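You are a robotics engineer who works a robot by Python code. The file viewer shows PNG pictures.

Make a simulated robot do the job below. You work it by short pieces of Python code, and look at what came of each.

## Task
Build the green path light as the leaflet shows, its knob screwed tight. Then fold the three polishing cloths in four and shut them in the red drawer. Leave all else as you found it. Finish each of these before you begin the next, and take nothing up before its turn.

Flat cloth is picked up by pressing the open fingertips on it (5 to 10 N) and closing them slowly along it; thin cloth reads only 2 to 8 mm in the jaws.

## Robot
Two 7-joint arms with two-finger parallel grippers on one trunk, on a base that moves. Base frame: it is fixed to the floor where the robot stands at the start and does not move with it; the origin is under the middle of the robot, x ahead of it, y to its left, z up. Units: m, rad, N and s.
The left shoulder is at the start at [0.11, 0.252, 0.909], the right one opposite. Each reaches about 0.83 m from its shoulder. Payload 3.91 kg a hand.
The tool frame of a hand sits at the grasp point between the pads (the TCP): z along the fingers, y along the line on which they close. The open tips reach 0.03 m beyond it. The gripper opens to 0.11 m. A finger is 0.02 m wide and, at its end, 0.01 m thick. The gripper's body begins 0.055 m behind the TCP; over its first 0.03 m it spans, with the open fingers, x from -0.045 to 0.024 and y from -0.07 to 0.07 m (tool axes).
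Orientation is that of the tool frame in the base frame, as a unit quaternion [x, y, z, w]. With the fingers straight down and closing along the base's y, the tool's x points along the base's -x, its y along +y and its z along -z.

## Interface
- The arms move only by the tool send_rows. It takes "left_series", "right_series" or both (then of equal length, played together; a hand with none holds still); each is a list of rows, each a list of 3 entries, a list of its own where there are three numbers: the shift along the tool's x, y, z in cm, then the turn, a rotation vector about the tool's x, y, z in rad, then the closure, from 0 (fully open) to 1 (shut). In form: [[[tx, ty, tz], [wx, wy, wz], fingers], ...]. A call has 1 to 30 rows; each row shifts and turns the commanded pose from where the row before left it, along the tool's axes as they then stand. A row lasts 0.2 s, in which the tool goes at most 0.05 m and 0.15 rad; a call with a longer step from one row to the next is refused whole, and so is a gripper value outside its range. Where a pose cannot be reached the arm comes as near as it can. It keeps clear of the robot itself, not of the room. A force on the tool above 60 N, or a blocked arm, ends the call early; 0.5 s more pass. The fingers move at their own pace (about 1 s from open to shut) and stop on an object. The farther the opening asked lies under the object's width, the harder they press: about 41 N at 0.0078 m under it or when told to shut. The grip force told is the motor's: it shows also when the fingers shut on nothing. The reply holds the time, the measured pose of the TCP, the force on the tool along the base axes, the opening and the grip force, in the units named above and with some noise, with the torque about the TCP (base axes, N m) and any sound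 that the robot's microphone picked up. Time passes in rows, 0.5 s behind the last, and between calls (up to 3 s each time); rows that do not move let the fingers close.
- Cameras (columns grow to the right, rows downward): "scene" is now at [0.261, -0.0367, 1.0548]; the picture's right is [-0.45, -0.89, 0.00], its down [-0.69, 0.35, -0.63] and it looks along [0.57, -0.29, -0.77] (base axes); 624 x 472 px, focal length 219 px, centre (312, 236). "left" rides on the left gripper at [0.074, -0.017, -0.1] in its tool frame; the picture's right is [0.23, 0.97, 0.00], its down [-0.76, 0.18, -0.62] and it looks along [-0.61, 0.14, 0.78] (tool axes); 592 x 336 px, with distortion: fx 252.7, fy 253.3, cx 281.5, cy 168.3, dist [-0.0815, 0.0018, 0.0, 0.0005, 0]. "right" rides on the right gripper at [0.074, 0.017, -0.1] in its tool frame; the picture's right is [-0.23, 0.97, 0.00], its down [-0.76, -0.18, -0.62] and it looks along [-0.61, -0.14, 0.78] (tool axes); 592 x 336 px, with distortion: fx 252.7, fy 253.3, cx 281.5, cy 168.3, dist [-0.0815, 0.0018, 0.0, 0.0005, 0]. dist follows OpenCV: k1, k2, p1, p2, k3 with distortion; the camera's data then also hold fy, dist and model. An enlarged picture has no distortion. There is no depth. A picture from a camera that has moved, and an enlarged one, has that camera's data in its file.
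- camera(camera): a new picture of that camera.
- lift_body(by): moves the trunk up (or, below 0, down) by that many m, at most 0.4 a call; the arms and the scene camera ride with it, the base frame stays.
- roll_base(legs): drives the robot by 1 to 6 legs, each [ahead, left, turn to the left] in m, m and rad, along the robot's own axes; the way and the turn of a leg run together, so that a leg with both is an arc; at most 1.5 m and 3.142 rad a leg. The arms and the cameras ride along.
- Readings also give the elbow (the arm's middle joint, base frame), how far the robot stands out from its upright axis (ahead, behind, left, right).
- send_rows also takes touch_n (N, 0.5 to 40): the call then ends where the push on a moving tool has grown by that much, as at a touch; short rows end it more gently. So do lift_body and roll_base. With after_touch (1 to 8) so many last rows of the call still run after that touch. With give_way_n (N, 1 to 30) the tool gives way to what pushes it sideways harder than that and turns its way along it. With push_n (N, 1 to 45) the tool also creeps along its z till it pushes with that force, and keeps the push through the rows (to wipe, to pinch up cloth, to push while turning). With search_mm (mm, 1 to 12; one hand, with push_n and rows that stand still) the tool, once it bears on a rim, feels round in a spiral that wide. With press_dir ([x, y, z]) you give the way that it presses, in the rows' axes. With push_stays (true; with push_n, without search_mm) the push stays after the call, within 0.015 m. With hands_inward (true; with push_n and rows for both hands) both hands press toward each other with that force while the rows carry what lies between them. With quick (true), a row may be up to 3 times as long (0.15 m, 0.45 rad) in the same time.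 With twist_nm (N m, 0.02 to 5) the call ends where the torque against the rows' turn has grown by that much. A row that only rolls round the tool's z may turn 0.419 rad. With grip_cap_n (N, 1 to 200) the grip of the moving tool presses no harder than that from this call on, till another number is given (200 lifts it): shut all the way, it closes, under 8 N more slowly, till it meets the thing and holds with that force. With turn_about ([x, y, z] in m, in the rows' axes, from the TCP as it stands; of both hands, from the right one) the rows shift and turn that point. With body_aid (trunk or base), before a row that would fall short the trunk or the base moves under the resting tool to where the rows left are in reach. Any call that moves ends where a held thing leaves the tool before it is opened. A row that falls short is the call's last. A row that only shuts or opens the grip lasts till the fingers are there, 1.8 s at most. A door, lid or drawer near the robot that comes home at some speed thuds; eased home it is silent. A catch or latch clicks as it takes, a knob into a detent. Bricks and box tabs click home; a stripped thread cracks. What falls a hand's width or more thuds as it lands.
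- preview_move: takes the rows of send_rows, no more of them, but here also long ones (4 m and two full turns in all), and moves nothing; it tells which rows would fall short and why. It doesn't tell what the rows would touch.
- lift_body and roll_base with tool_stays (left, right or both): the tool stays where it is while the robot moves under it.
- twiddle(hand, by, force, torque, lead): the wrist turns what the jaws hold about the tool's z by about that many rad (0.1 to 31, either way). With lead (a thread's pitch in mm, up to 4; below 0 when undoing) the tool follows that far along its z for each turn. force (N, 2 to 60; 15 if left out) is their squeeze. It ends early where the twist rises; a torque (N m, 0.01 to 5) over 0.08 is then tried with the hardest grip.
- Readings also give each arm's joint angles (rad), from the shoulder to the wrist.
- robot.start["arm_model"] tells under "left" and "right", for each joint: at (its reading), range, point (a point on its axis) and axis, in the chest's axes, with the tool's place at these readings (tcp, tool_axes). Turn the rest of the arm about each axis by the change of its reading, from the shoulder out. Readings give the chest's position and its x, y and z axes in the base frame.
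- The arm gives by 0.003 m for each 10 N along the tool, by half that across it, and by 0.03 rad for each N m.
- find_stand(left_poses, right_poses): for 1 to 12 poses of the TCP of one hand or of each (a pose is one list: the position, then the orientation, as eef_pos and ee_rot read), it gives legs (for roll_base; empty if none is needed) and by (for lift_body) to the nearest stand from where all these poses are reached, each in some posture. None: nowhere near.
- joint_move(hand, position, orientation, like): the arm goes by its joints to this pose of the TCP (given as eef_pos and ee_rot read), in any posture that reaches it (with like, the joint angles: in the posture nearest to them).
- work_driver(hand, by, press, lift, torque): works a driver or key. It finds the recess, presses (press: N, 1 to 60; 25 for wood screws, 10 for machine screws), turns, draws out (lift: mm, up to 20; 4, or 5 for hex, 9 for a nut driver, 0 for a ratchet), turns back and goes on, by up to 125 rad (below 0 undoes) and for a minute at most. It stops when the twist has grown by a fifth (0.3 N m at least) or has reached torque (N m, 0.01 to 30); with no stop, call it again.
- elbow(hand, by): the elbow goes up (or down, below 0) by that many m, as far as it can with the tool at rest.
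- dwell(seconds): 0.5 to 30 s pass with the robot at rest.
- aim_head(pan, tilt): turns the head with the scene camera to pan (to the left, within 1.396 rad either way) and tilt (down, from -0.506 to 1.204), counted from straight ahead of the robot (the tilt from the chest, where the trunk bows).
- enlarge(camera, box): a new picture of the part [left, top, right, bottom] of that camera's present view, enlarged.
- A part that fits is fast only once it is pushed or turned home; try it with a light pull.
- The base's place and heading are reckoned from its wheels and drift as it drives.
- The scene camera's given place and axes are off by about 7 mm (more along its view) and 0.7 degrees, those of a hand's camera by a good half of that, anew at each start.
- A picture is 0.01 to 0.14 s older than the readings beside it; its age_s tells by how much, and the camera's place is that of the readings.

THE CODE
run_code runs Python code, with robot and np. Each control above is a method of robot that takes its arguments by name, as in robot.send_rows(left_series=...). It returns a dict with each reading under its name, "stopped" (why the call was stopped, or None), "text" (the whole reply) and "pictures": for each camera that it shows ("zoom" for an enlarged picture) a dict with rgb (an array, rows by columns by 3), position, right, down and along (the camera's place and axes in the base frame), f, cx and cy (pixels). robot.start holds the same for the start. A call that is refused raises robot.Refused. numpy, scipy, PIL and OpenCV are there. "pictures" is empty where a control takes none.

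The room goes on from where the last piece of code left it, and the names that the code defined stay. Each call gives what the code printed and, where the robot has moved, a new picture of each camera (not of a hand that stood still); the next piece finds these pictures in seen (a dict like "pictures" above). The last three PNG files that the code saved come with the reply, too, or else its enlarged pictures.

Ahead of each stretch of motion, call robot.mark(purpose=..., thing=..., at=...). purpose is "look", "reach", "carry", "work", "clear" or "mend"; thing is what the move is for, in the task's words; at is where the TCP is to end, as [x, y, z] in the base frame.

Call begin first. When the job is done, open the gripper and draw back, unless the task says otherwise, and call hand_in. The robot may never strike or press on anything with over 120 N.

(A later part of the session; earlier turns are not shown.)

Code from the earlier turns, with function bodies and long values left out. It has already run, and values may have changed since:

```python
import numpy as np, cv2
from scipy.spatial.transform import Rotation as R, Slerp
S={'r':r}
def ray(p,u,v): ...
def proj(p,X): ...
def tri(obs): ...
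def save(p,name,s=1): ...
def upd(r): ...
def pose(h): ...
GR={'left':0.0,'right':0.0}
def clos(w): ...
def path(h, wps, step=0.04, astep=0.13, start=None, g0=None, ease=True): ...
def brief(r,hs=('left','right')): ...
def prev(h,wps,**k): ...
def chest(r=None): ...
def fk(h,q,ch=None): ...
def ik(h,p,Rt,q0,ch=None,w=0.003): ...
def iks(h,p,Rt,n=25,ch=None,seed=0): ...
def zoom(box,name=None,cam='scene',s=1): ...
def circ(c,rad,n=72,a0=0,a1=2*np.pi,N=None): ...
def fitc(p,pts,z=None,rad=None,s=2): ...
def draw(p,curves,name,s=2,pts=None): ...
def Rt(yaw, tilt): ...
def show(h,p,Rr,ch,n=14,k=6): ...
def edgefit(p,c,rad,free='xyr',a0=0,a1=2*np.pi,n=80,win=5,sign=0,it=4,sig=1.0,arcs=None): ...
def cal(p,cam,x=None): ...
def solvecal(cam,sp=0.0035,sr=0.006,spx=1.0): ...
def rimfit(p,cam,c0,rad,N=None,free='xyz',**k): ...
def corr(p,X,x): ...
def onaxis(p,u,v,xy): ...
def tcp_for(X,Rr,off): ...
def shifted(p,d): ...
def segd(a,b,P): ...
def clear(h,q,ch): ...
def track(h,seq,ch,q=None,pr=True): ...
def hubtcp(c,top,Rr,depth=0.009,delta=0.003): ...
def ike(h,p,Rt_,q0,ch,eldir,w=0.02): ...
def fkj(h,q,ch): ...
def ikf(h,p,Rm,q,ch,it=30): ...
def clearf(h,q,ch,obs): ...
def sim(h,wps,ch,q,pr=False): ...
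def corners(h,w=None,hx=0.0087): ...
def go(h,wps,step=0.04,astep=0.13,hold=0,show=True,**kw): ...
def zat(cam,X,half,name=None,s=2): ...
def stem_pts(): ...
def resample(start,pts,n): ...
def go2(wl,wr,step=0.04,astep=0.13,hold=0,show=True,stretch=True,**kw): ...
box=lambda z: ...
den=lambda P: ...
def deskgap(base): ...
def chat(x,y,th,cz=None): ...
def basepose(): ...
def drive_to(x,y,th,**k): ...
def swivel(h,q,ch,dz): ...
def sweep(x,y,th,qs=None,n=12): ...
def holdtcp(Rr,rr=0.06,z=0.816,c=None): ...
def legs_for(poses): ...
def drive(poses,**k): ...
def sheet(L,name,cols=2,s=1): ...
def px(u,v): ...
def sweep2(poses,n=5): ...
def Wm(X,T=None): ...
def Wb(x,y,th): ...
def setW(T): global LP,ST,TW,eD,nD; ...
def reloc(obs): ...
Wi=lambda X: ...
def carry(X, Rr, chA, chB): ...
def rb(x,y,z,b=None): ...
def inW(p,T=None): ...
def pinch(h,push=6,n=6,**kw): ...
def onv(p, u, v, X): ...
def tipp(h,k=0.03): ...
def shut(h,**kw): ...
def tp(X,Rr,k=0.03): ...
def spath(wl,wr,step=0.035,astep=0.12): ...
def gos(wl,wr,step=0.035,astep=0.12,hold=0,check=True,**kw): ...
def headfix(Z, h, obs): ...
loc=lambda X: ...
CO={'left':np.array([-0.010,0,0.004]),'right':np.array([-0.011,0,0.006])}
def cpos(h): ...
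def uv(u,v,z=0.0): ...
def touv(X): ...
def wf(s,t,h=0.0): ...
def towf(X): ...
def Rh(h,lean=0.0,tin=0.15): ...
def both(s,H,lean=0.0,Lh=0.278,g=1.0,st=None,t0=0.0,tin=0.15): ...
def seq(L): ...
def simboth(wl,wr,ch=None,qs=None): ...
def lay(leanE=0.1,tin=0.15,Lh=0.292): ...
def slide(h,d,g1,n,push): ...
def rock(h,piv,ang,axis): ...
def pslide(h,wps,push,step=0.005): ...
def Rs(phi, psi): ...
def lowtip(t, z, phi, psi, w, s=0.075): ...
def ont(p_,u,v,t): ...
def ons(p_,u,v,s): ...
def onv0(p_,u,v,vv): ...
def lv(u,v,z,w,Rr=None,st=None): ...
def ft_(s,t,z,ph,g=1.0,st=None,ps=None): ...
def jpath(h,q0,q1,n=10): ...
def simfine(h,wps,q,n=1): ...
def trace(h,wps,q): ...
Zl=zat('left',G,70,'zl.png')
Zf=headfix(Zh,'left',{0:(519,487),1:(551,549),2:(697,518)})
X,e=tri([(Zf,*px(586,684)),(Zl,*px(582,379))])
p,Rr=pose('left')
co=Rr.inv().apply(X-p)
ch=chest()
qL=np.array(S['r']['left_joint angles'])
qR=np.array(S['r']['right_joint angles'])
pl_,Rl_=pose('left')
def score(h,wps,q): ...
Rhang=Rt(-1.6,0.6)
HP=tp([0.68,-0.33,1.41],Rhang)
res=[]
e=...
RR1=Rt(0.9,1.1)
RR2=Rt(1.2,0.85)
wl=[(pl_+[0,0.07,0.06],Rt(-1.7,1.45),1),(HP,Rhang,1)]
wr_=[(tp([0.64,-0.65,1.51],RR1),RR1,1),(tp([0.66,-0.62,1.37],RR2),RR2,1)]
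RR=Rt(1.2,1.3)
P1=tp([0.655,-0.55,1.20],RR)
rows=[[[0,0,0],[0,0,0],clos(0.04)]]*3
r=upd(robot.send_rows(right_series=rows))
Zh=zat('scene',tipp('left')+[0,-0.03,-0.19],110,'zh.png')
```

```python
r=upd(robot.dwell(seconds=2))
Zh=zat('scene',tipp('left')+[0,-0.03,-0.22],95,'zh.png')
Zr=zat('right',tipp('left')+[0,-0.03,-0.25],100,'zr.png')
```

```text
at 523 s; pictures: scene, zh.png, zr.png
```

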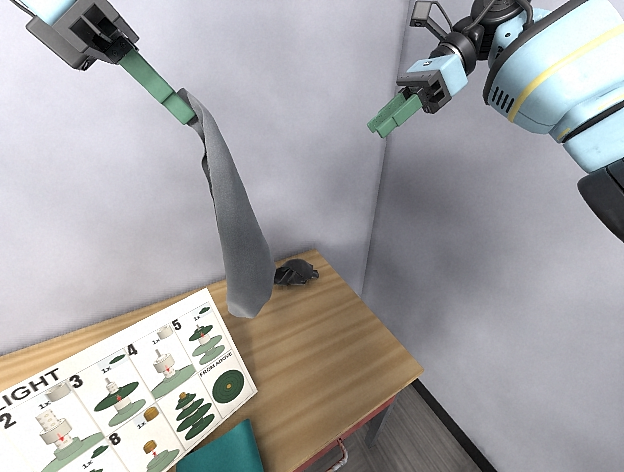

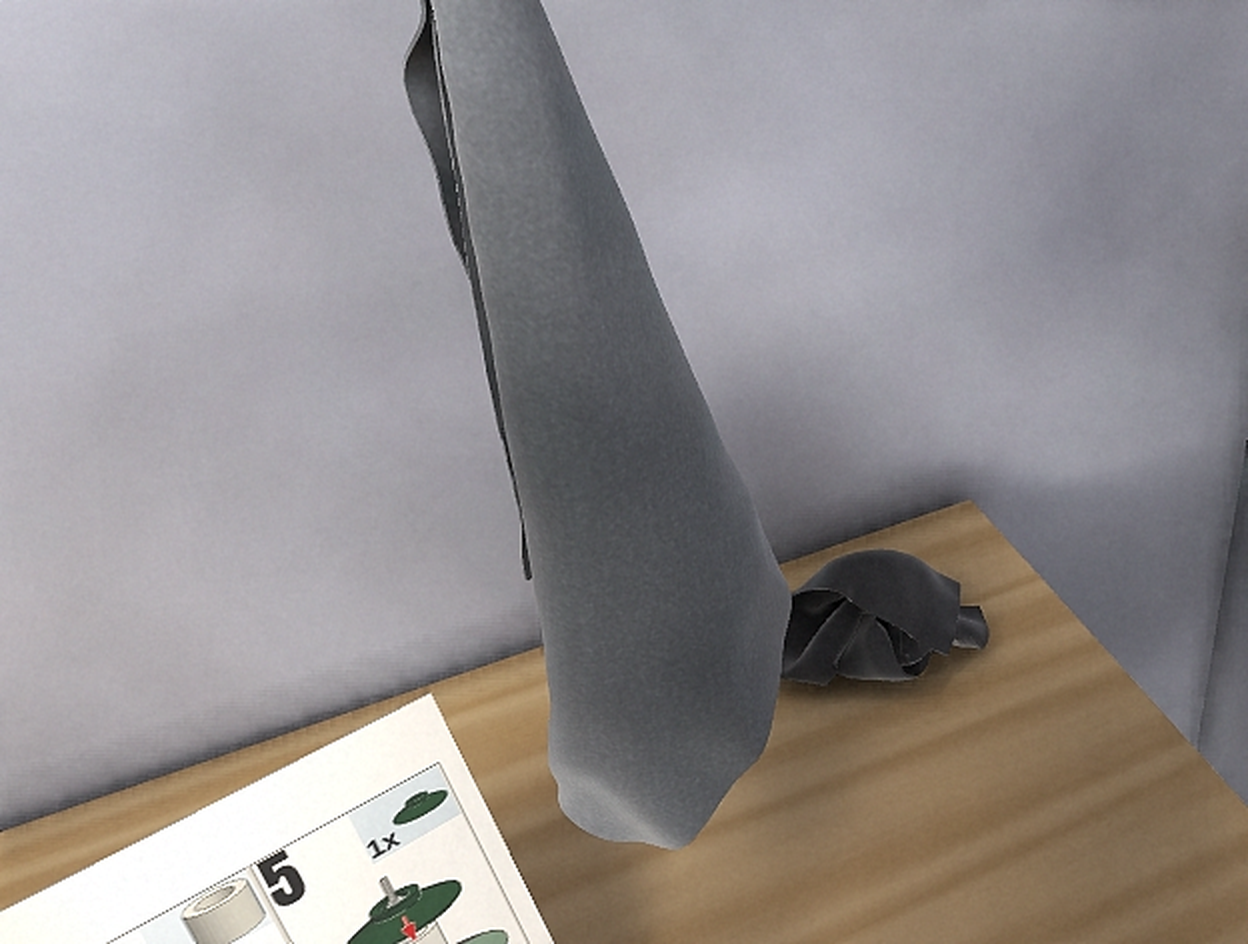

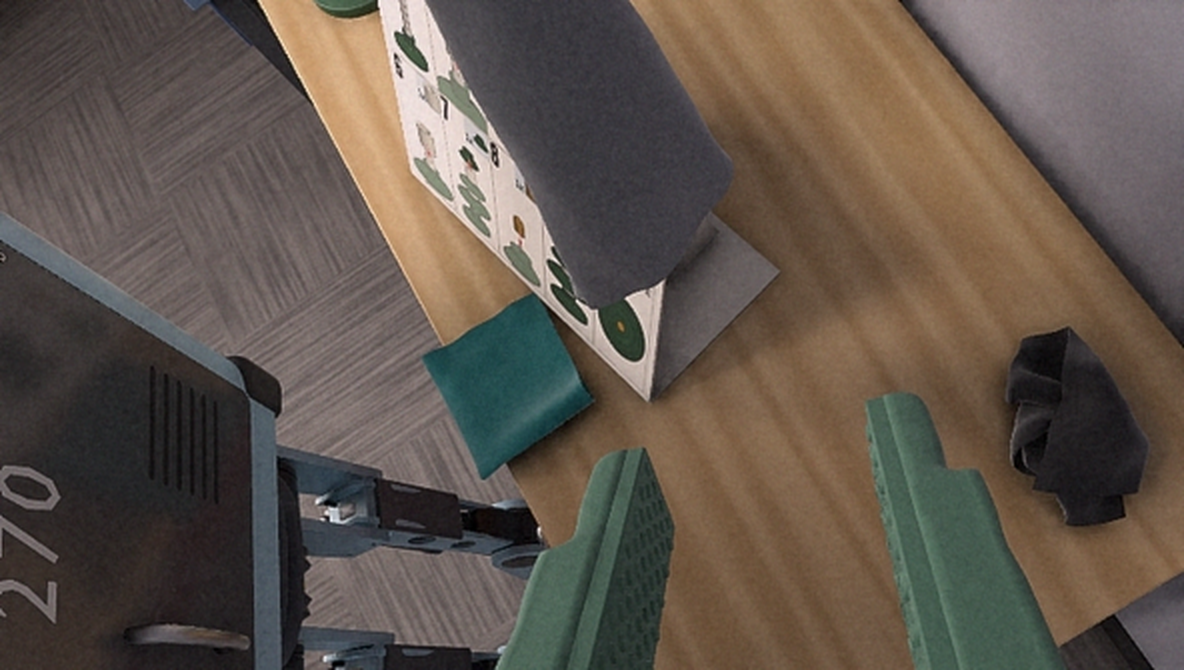

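```python
Zh=zat('scene',tipp('left')+[0,-0.01,-0.04],45,'zh.png')
lf=cal(robot.camera(camera='left')['pictures']['left'],'left'); save(lf,'lf.png',2)
Zh2=zat('scene',tipp('left')+[0,-0.02,-0.27],60,'zh2.png')
```

```text
at 526 s; pictures: zh.png, lf.png, zh2.png
```

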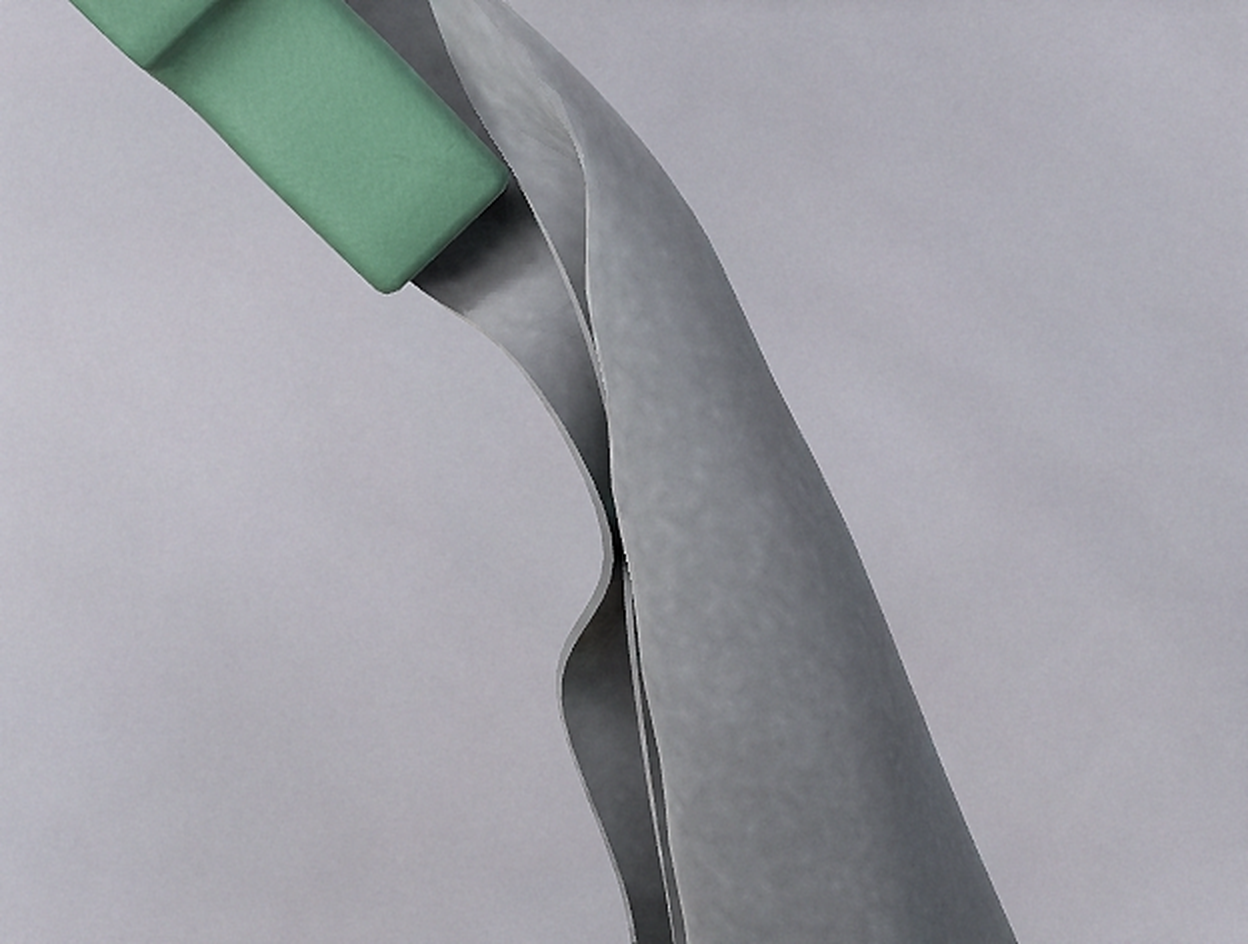

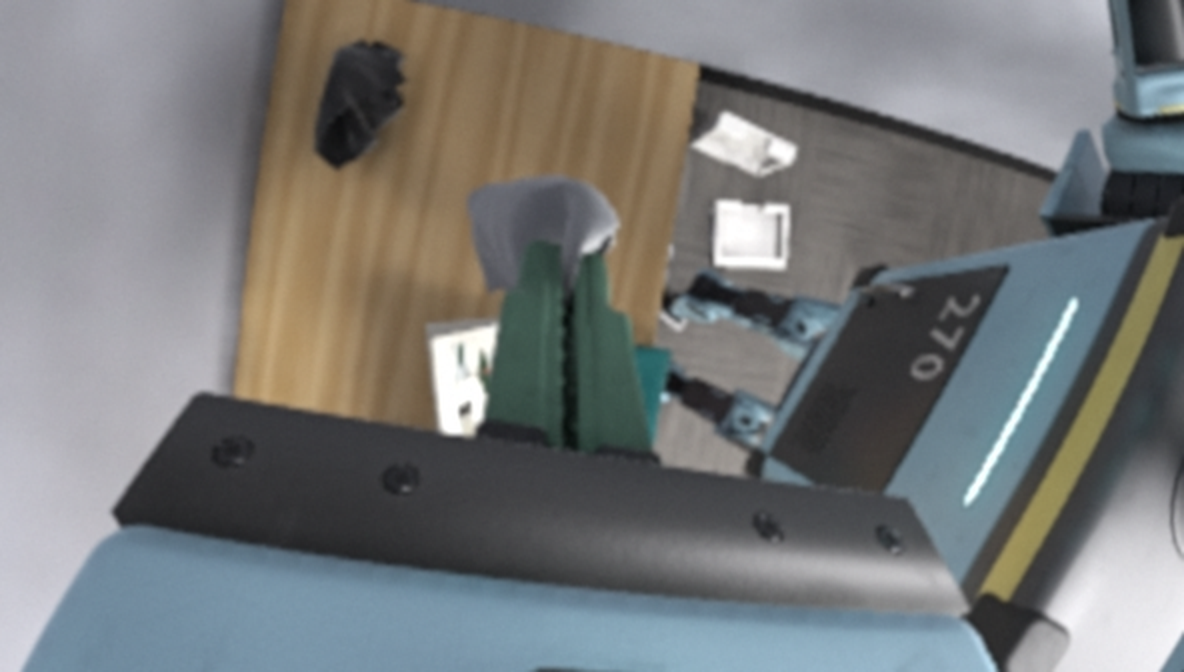

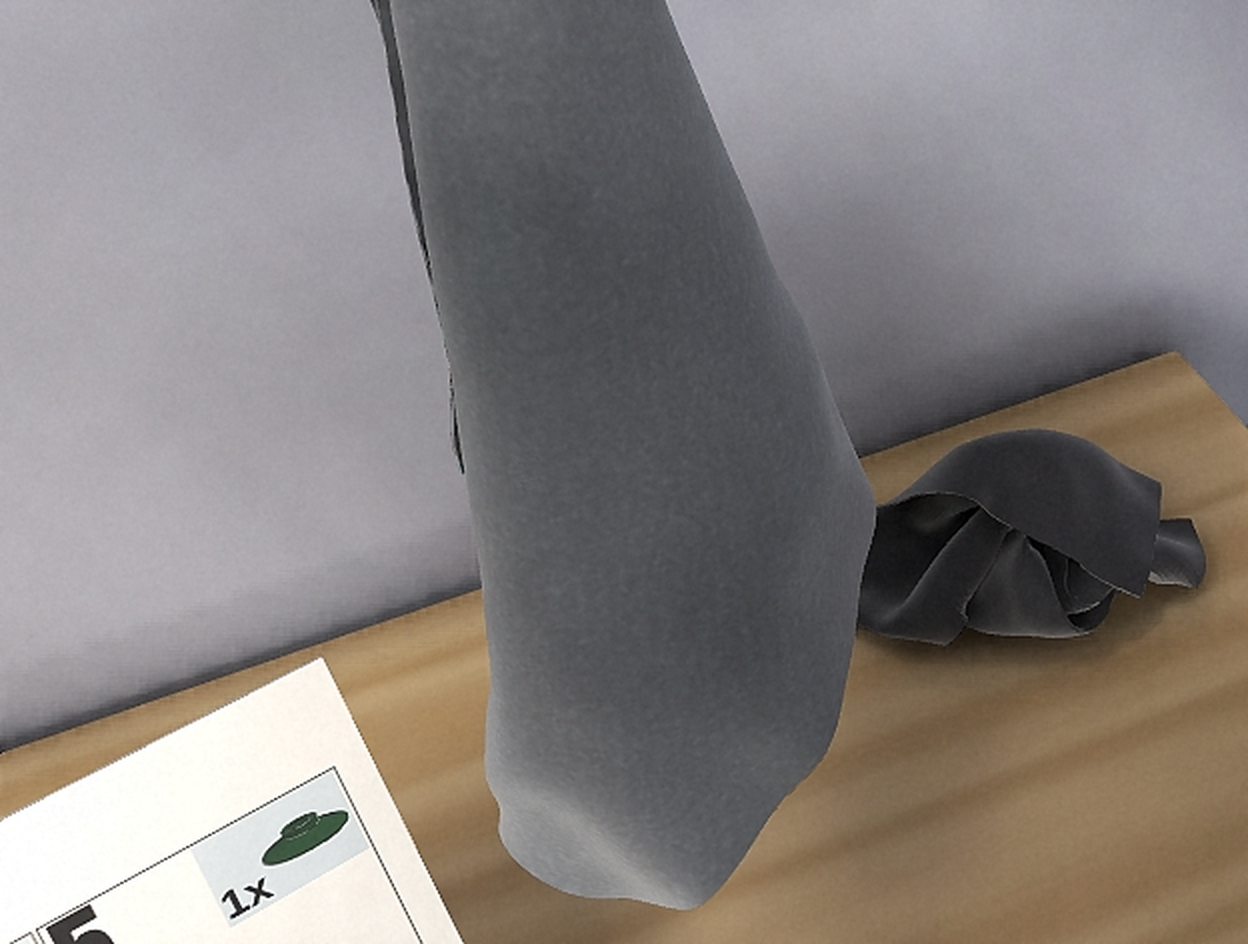

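```python
ch=chest(); qL=np.array(S['r']['left_joint angles']); qR=np.array(S['r']['right_joint angles'])
for yw,tl,T in ((0.0,0.6,[0.72,-0.38,1.41]),(0.3,0.5,[0.72,-0.38,1.39]),(0.0,0.3,[0.70,-0.38,1.37])):
    RH=Rt(yw,tl); trace('left',[(tp([0.70,-0.36,1.41],Rt(-0.8,0.6)),Rt(-0.8,0.6),1),(tp(T,RH),RH,1)],qL)
for yw in (0.3,0.6,0.9):
    RR=Rt(yw,1.35); trace('right',[(tp(np.array([0.70,-0.39,1.14])-0.12*np.array([np.cos(yw),np.sin(yw),0]),RR),RR,.6)],qR)
```

```text
[ 0.688 -0.348  1.435] e 0.000 mg 0.19 leaf 0.314 [ 2.78  0.45 -2.01  1.5  -0.97  1.23  0.53] el [0.52 0.01 1.51]
   [ 0.703 -0.38   1.435] e 0.000 mg 0.12 leaf 0.342 [ 2.83  0.06 -2.23  1.22 -0.97  1.43  1.2 ] el [ 0.47 -0.1   1.54]
   [ 0.688 -0.348  1.435] e 0.000 mg 0.19 leaf 0.314 [ 2.78  0.45 -2.01  1.5  -0.97  1.23  0.53] el [0.52 0.01 1.51]
   [ 0.706 -0.384  1.416] e 0.000 mg 0.14 leaf 0.342 [ 2.76 -0.05 -2.3   1.03 -0.87  1.59  1.39] el [ 0.48 -0.14  1.52]
   [ 0.688 -0.348  1.435] e 0.000 mg 0.19 leaf 0.314 [ 2.78  0.45 -2.01  1.5  -0.97  1.23  0.53] el [0.52 0.01 1.51]
   [ 0.691 -0.38   1.399] e 0.000 mg 0.18 leaf 0.341 [ 2.72  0.08 -2.2   1.12 -0.79  1.56  1.14] el [ 0.5  -0.11  1.52]
   [ 0.557 -0.434  1.147] e 0.007 mg 0.03 leaf 0.282 [ 0.35 -0.04 -0.41  2.48 -2.83  1.32 -0.11] el [ 0.21 -0.51  0.93]
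   [ 0.577 -0.474  1.147] e 0.000 mg 0.21 leaf 0.305 [ 1.17  0.89 -1.15  2.31 -2.53  0.52  0.67] el [ 0.22 -0.8   1.14]
   [ 0.607 -0.507  1.147] e 0.000 mg 0.36 leaf 0.327 [ 1.24  0.89 -1.14  1.98 -1.19  0.46 -0.67] el [ 0.23 -0.81  1.15]
at 526 s; pictures: none, as the robot has not moved
```

```python
RH=Rt(0.7,0.0); T=np.array([0.68,-0.37,1.36]); RM=Rt(-0.5,0.3)
wl=[(tp([0.68,-0.35,1.385],RM),RM,1),(tp(T,RH),RH,1)]
RR=Rt(1.0,1.3); wr_=[(tp([0.63,-0.58,1.27],Rt(1.1,1.1)),Rt(1.1,1.1),clos(.04)),(tp([0.60,-0.54,1.15],RR),RR,clos(.04))]
trace('left',wl,qL); trace('right',wr_,qR);
```

```text
[ 0.672 -0.346  1.414] e 0.000 mg 0.20 leaf 0.314 [ 2.77  0.28 -2.09  1.32 -0.81  1.5   0.73] el [ 0.51 -0.04  1.52]
   [ 0.68 -0.37  1.39] e 0.000 mg 0.20 leaf 0.344 [ 2.68  0.05 -2.32  0.97 -0.48  1.72  1.71] el [ 0.51 -0.12  1.51]
   [ 0.618 -0.604  1.284] e 0.000 mg 0.36 leaf 0.468 [ 1.63  0.82 -1.03  1.54 -0.91  1.21 -0.77] el [ 0.27 -0.81  1.24]
   [ 0.584 -0.564  1.158] e 0.000 mg 0.62 leaf 0.394 [ 1.2   0.98 -1.01  1.9  -0.91  0.73 -0.93] el [ 0.2  -0.82  1.16]
at 526 s; pictures: none, as the robot has not moved
```

```python
robot.mark(purpose='reach',thing='side corner of the grey cloth',at=wr_[-1][0].tolist())
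r=gos(wl,wr_,step=0.03,astep=0.12,hold=6); print(r.get('left_joint angles'),r.get('right_joint angles'))
r=upd(robot.dwell(seconds=2))
Zh=zat('scene',tipp('left')+[0,0,-0.22],95,'zh.png')
Zr=zat('right',tipp('left')+[0,0,-0.28],110,'zr.png')
```

```text
left p [ 0.6805 -0.369   1.3895] z [-0.002 -0.001 -1.   ] y [ 0.636 -0.771 -0.001] F [0.0, 0.1, -0.6] T [-0.01, 0.0, -0.06] w 0.0018 gf 41.0 el [0.5271, -0.115, 1.496]
right p [ 0.5838 -0.564   1.1588] z [ 0.514  0.815 -0.269] y [ 0.845 -0.535 -0.008] F [0.1, -0.3, 0.5] T [-0.06, 0.03, 0.05] w 0.0405 gf 0.0 el [0.1971, -0.8191, 1.167]
  >> left joints allow a turn about the tool's z of: [4.887, -1.396]
  >> right joints allow a turn about the tool's z of: [5.236, -2.269]
  >> stops so far: 5
[2.616, 0.099, -2.149, 0.969, -0.63, 1.768, 1.775] [1.248, 0.993, -1.061, 1.894, -0.867, 0.719, -0.953]
at 534 s; pictures: scene, right, left, zh.png, zr.png
```

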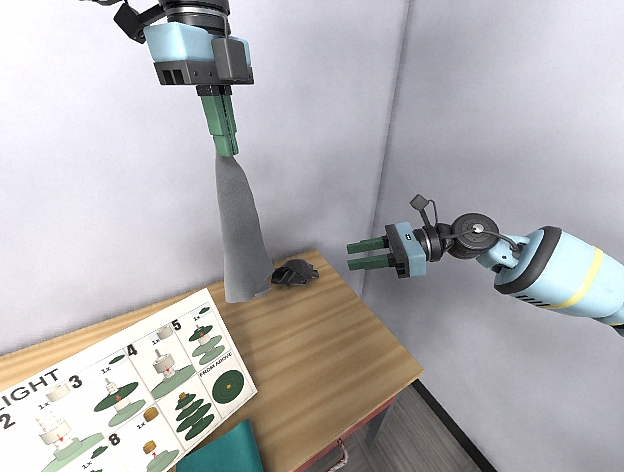

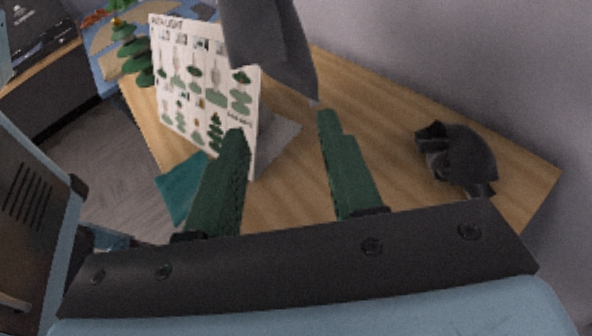

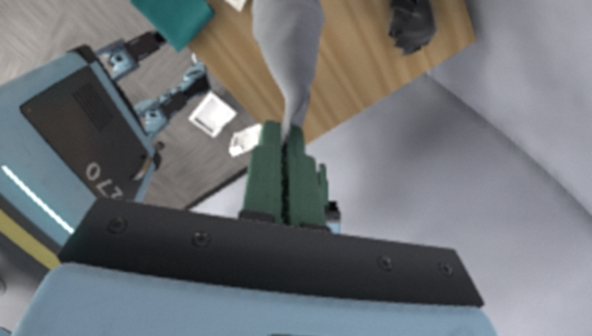

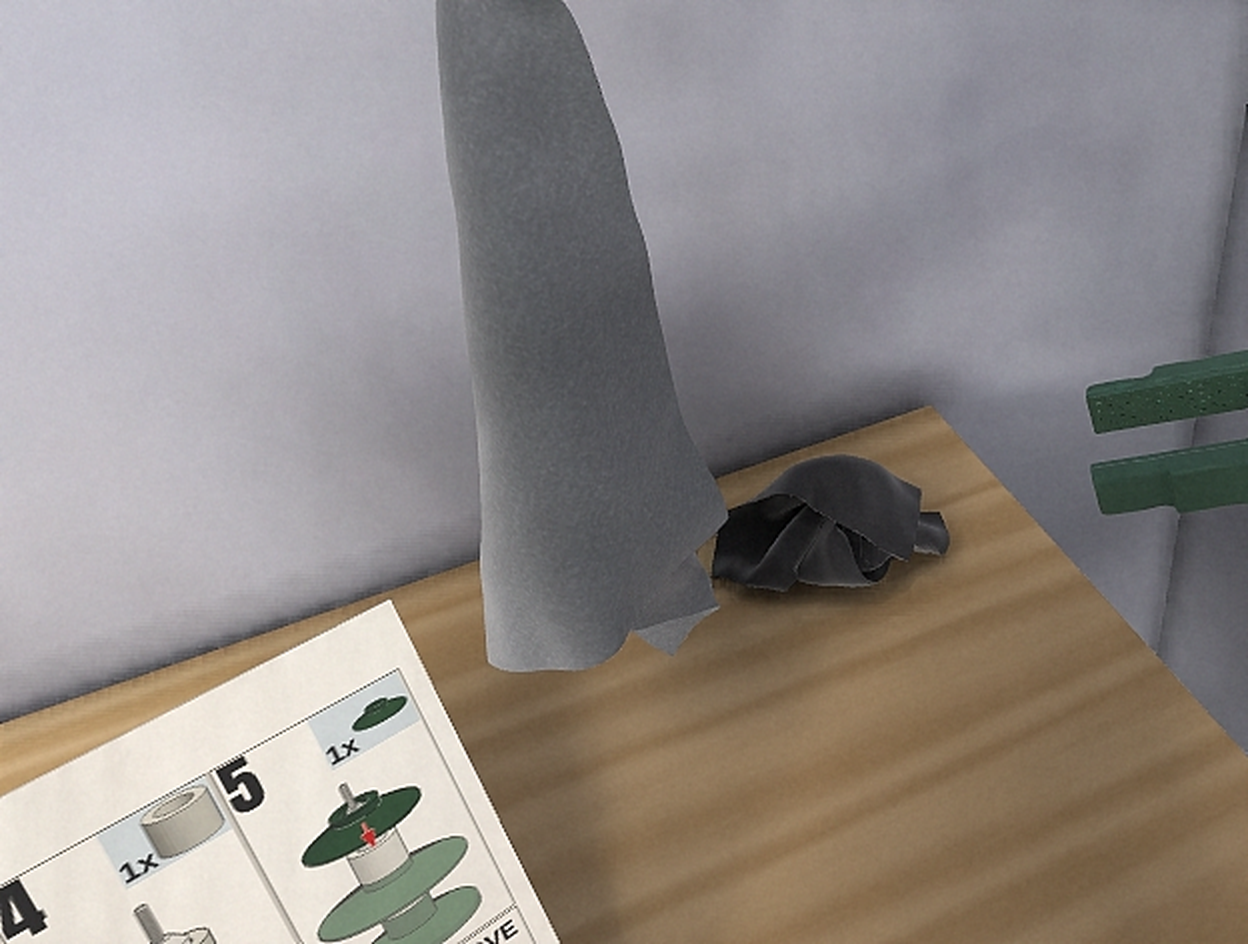

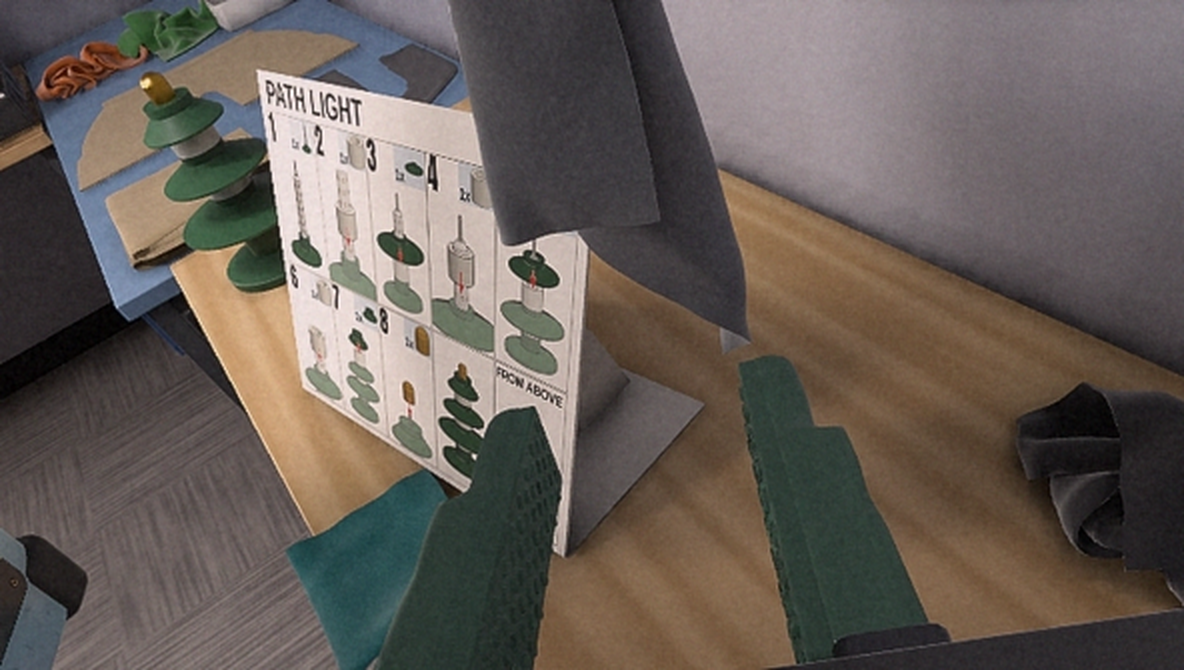

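```python
Zt=zat('scene',tipp('left')+[0,0,-0.03],40,'zt.png')
Zl=zat('left',tipp('left')+[0,0,-0.03],110,'zl.png')
Zr2=zat('right',tipp('left')+[0,0,-0.25],60,'zr2.png')
X,e=tri([(headfix(Zh,'right',{2:(1087,388),3:(1097,432)}),*px(727,518)),(Zr,*px(659,221))]); print(X.round(3),e,(X-tipp('left')).round(3),np.linalg.norm(X-cpos('left')))
print(proj(Zh,corners('right'))*2)
```

```text
offset [3. 2.]
[ 0.687 -0.407  1.096] [0.0023, 0.0023] [ 0.006 -0.038 -0.263] 0.28998021977933325
[[1087.9097  454.0742]
 [1096.6691  487.5434]
 [1084.2919  391.509 ]
 [1092.4889  423.7764]]
at 534 s; pictures: zt.png, zl.png, zr2.png
```

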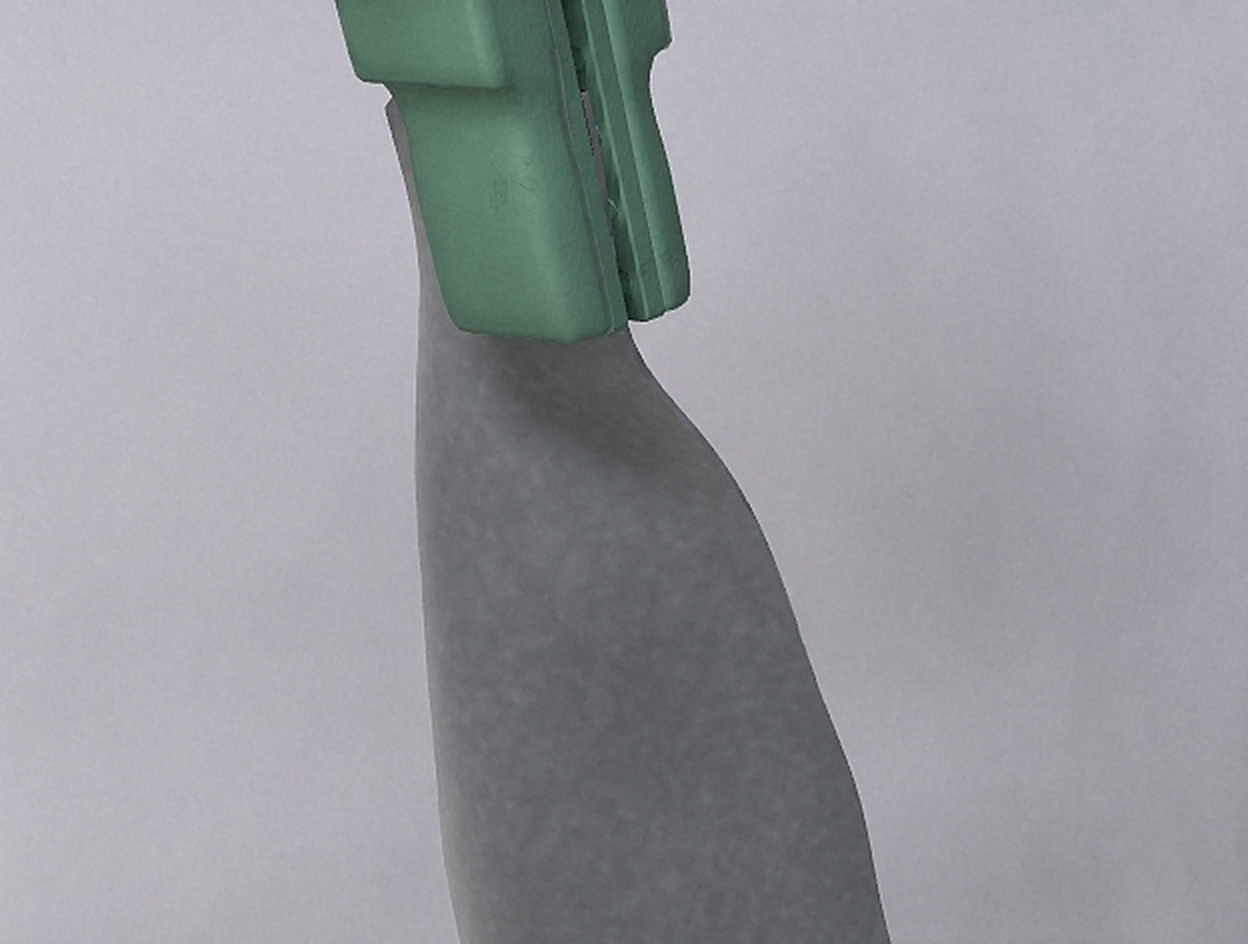

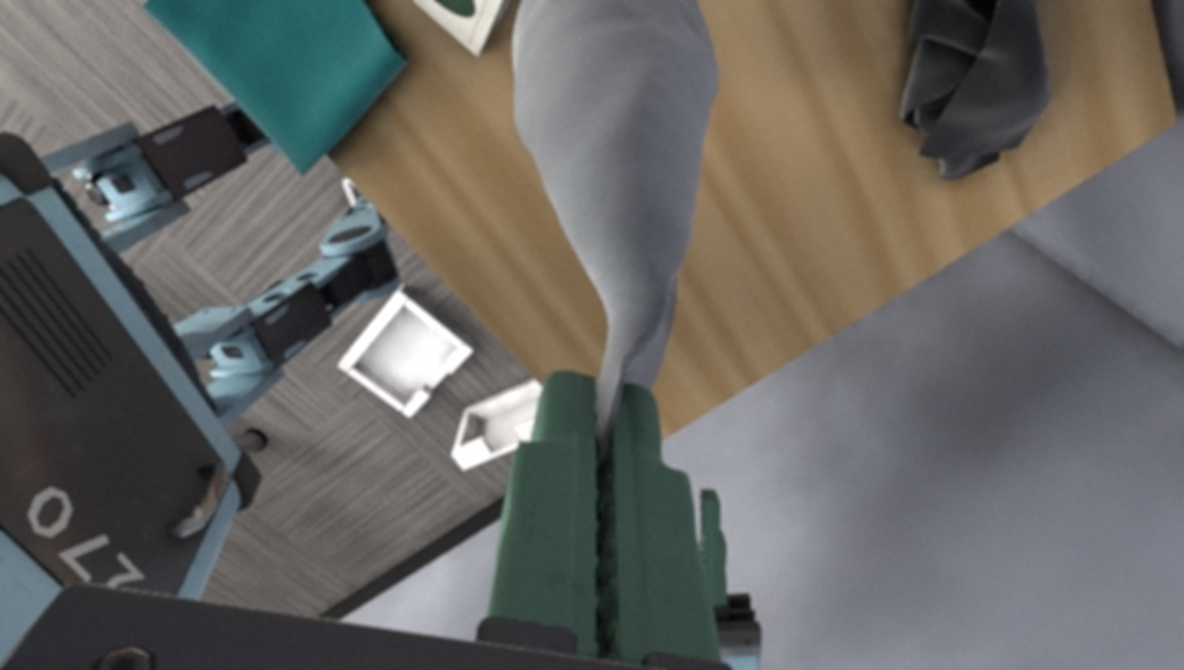

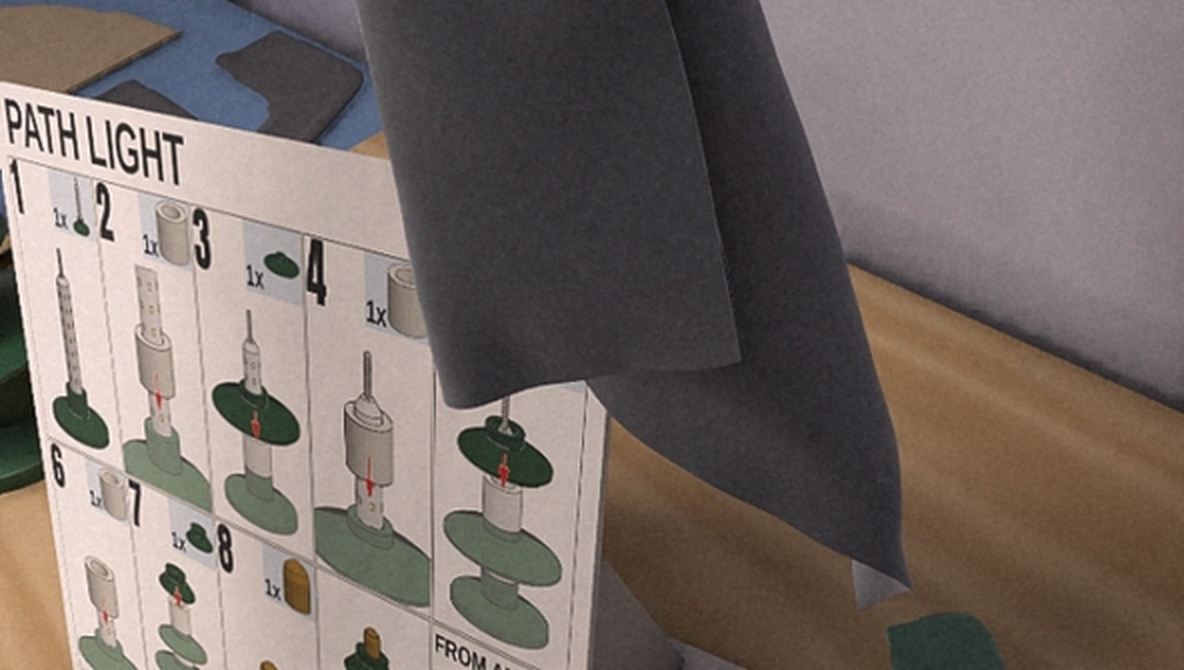

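```python
Zf=headfix(Zh,'right',{2:(1087,388),3:(1097,432)})
def match(Za,pa,Zb,poly):
    poly=np.array(poly,float); best=None
    for i in range(len(poly)-1):
        for s in np.linspace(0,1,30):
            pb=poly[i]+(poly[i+1]-poly[i])*s; X_,e=tri([(Za,*px(*pa)),(Zb,*px(*pb))]); A=np.eye(3)
            o,d=ray(Za,*px(*pa)); ee=np.linalg.norm(np.cross(X_-o,d))
            if best is None or ee<best[0]: best=(ee,X_,pb)
    return best
T=tipp('left'); poly=[(740,360),(660,372),(580,382),(520,395),(480,407),(450,405),(437,380)]
B,e=tri([(Zf,*px(727,518)),(Zr2,*px(740,360))]); print((B-T).round(3),e)
for pa in ((693,555),(630,632),(560,672),(490,662)):
    b=match(Zf,pa,Zr2,poly); print(pa,(b[1]-T).round(3),round(b[0],4),b[2].round())
L_,e=tri([(Zf,*px(670,655)),(Zr2,*px(860,608))]); print('lowest',(L_-T).round(3),e)
L_,e=tri([(Zf,*px(718,608)),(Zr2,*px(910,588))]); print('low kink',(L_-T).round(3),e)
Zh3=zat('scene',B,35,'zh3.png')
```

```text
offset [3. 2.]
[ 0.007 -0.038 -0.263] [0.0025, 0.0025]
(693, 555) [-0.014 -0.017 -0.261] 0.0 [608. 379.]
(630, 632) [-0.04   0.018 -0.265] 0.0 [446. 396.]
(560, 672) [-0.026  0.047 -0.287] 0.0 [470. 406.]
(490, 662) [ 0.02   0.074 -0.316] 0.0001 [591. 381.]
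lowest [ 0.047 -0.006 -0.381] [0.0023, 0.0023]
low kink [ 0.045 -0.034 -0.357] [0.0032, 0.0032]
at 534 s; pictures: zh3.png
```

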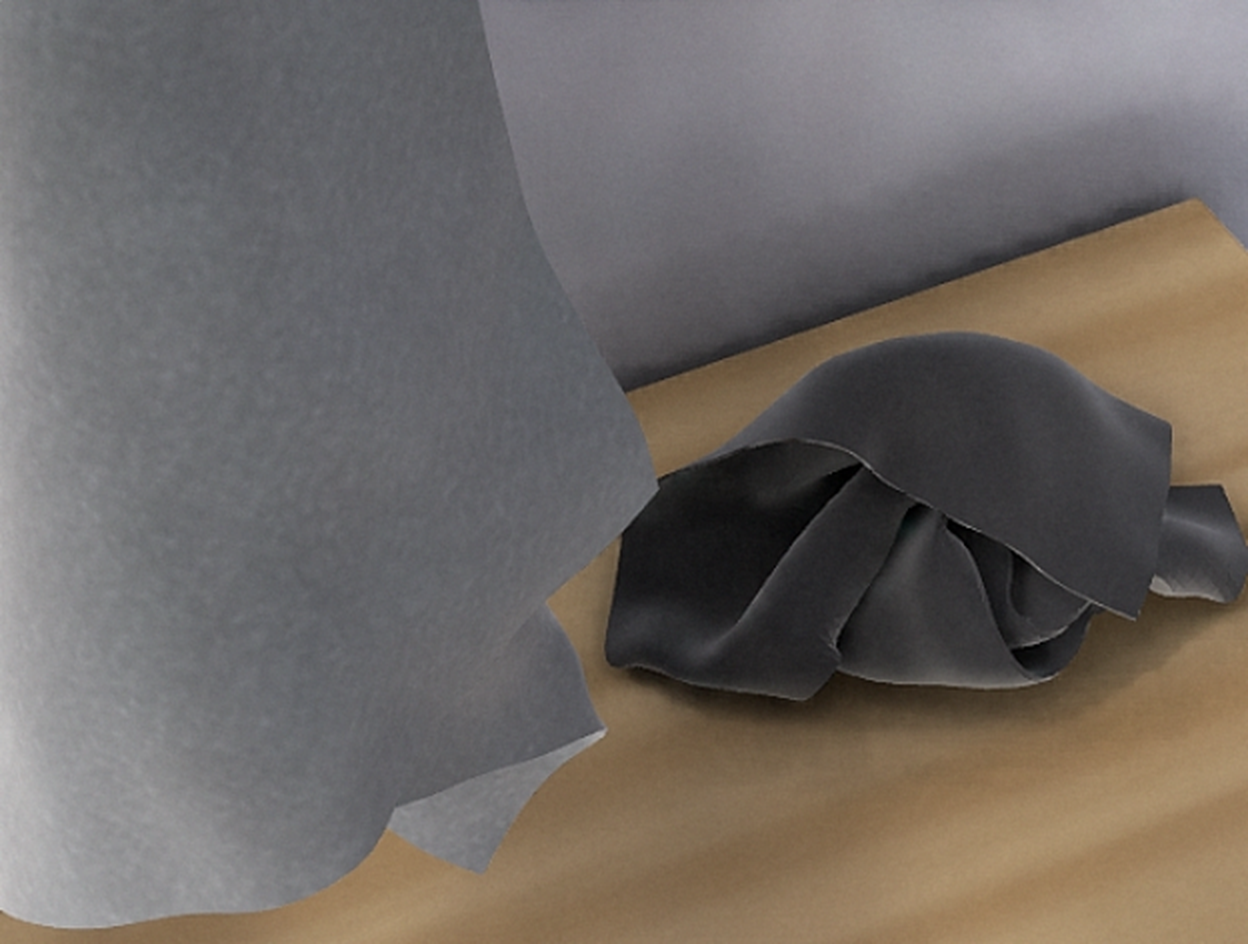

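```python
ch=chest(); qL=np.array(S['r']['left_joint angles']); qR=np.array(S['r']['right_joint angles'])
dl=-1.35; T2=np.array([0.70,-0.38,1.37]); RH=Rt(0.7+dl,0.0); B2=T2+R.from_euler('z',dl).apply(B-T)
RR=Rt(-0.79+dl+np.pi,1.45); SO=B2-RR.apply([-0.010,0,0.005+0.085]); print(B2.round(3),SO.round(3))
wl=[(tp(T2,RH),RH,1)]; wr_=[(SO,RR,clos(.03))]
trace('left',wl,qL); trace('right',wr_+[(B2-RR.apply([-0.010,0,0.005]),RR,.7)],qR)
robot.mark(purpose='reach',thing='side corner of the grey cloth',at=(B2-RR.apply([-0.010,0,0.005])).tolist())
r=gos(wl,wr_,step=0.03,astep=0.09,hold=8)
Zh=zat('scene',(B2+tipp('right'))/2,40,'zh.png'); Zr=zat('right',B2,75,'zr.png'); print(proj(Zh,corners('right'))*2,proj(Zh,B2)*2,proj(Zr,B2)*2)
```

```text
[ 0.665 -0.395  1.107] [ 0.617 -0.469  1.128]
   [ 0.7  -0.38  1.4 ] e 0.000 mg 0.09 leaf 0.331 [ 2.48  0.05 -1.94  0.75 -0.84  1.91  0.42] el [ 0.55 -0.14  1.47]
   [ 0.617 -0.469  1.128] e 0.000 mg 0.60 leaf 0.288 [ 1.16  0.77 -1.13  1.9  -0.97  0.46 -0.98] el [ 0.25 -0.78  1.12]
   [ 0.663 -0.398  1.117] e 0.000 mg 0.64 leaf 0.205 [ 1.27  0.55 -1.28  1.76 -1.09  0.34 -0.87] el [ 0.32 -0.74  1.12]
left p [ 0.6998 -0.38    1.4001] z [ 0.001 -0.003 -1.   ] y [-0.603 -0.798  0.001] F [0.3, 0.4, -0.5] T [-0.04, 0.04, 0.05] w 0.0018 gf 40.7 el [0.5461, -0.1419, 1.4671]
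right p [ 0.6182 -0.4682  1.1276] z [ 0.536  0.836 -0.118] y [ 0.842 -0.539  0.004] F [-0.2, -0.1, 0.7] T [-0.09, 0.04, 0.01] w 0.0315 gf 0.0 el [0.2511, -0.7819, 1.117]
  >> left joints allow a turn about the tool's z of: [3.491, -2.793]
  >> right joints allow a turn about the tool's z of: [5.76, -2.269]
  >> stops so far: 5
[[766.194  473.0093]
 [784.0185 547.7821]
 [795.1163 347.3937]
 [811.3522 420.6358]] [[476.8698 500.1472]] [[594.2079 349.0472]]
at 539 s; pictures: scene, right, left, zh.png, zr.png
```

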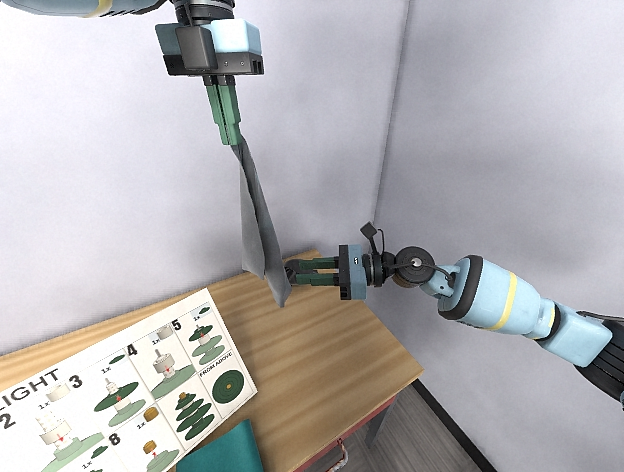

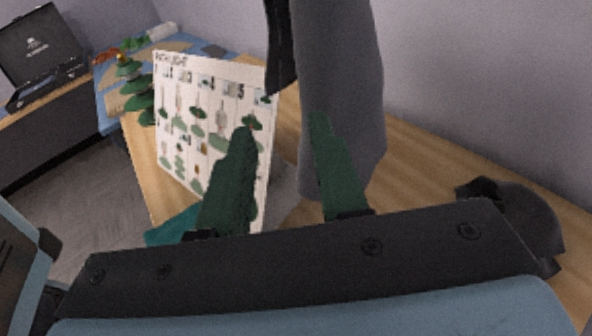

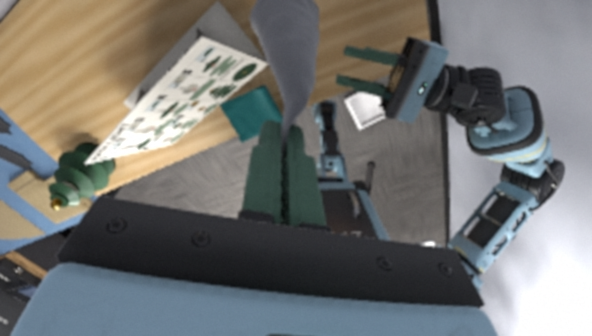

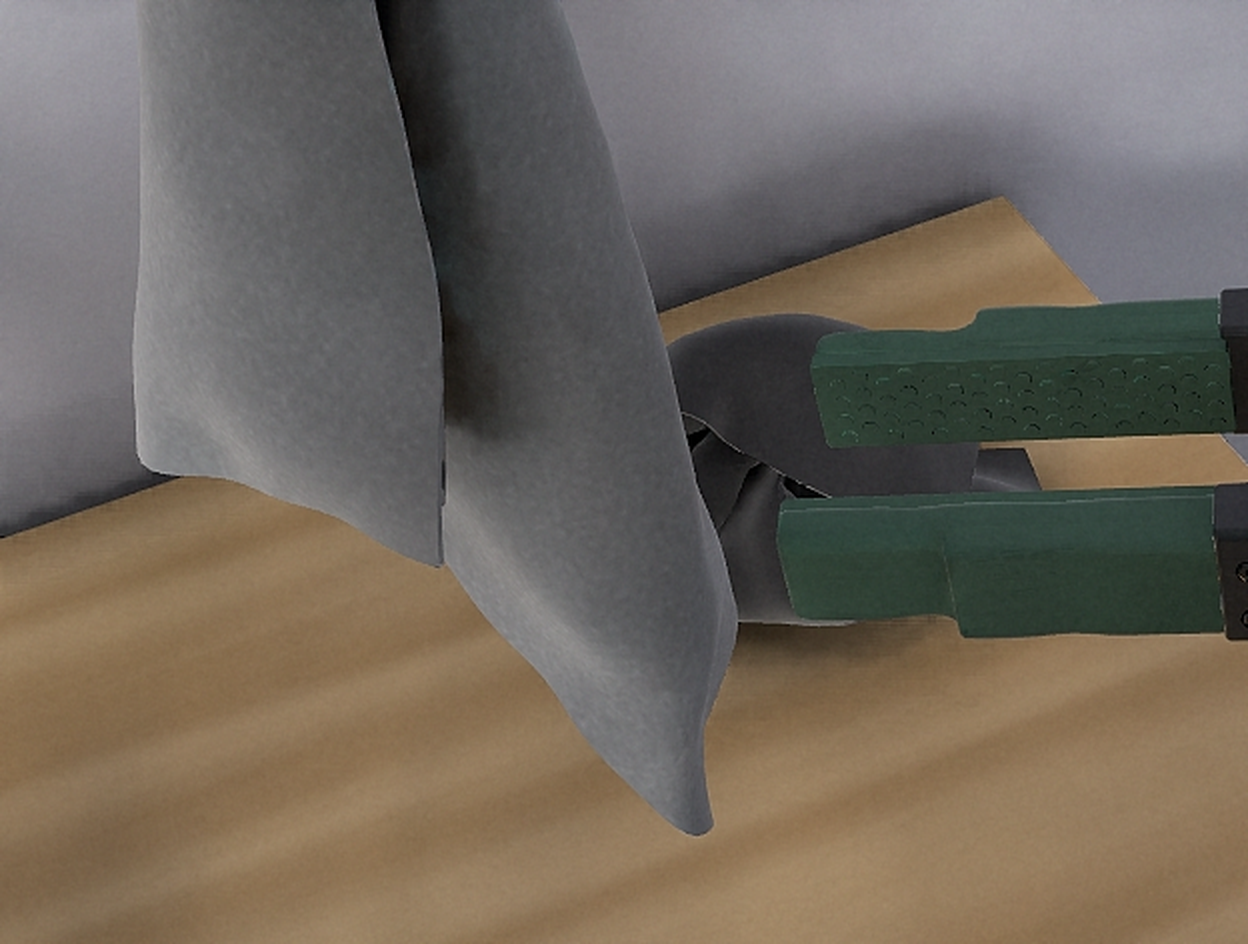

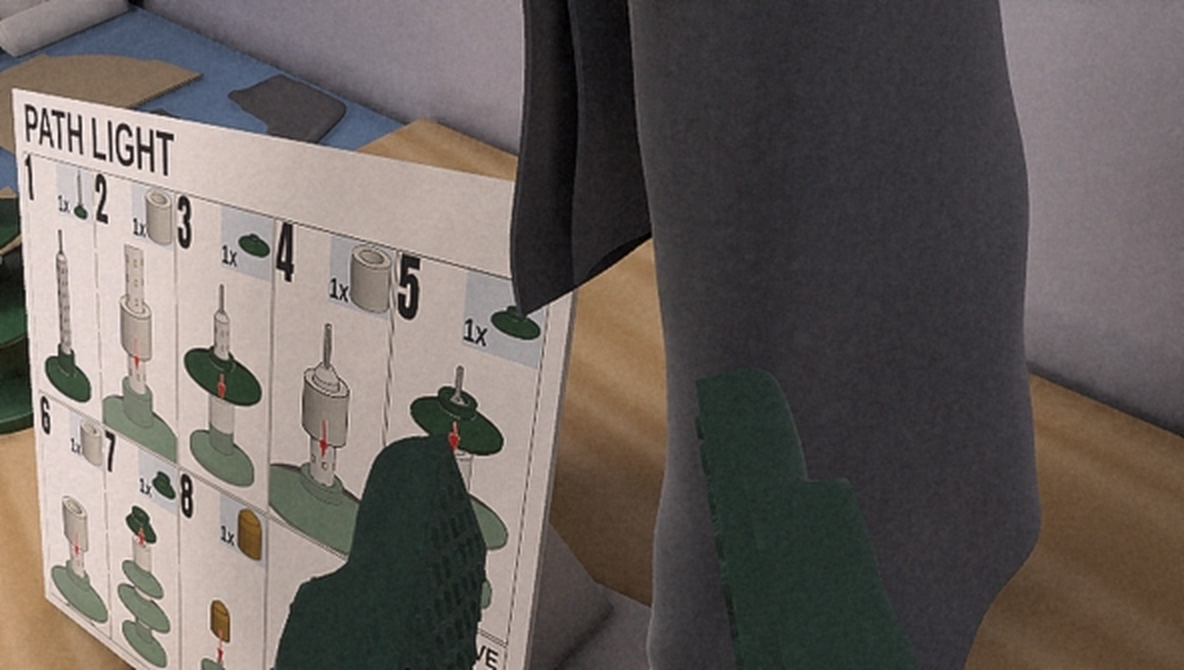

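```python
Zh=zat('scene',B2+[0.0,-0.005,0.0],40,'zh.png'); Zr=zat('right',B2+[0,0,0.02],50,'zr.png'); print(proj(Zh,corners('right'))*2,proj(Zh,B2)*2,proj(Zr,B2)*2)
Zt=zat('scene',tipp('left')+[0,0,-0.11],70,'zt.png')
```

```text
[[895.794  461.2093]
 [913.6185 535.9821]
 [924.7163 335.5937]
 [940.9522 408.8358]] [[606.4698 488.3472]] [[636.4376 503.7707]]
at 539 s; pictures: zh.png, zr.png, zt.png
```

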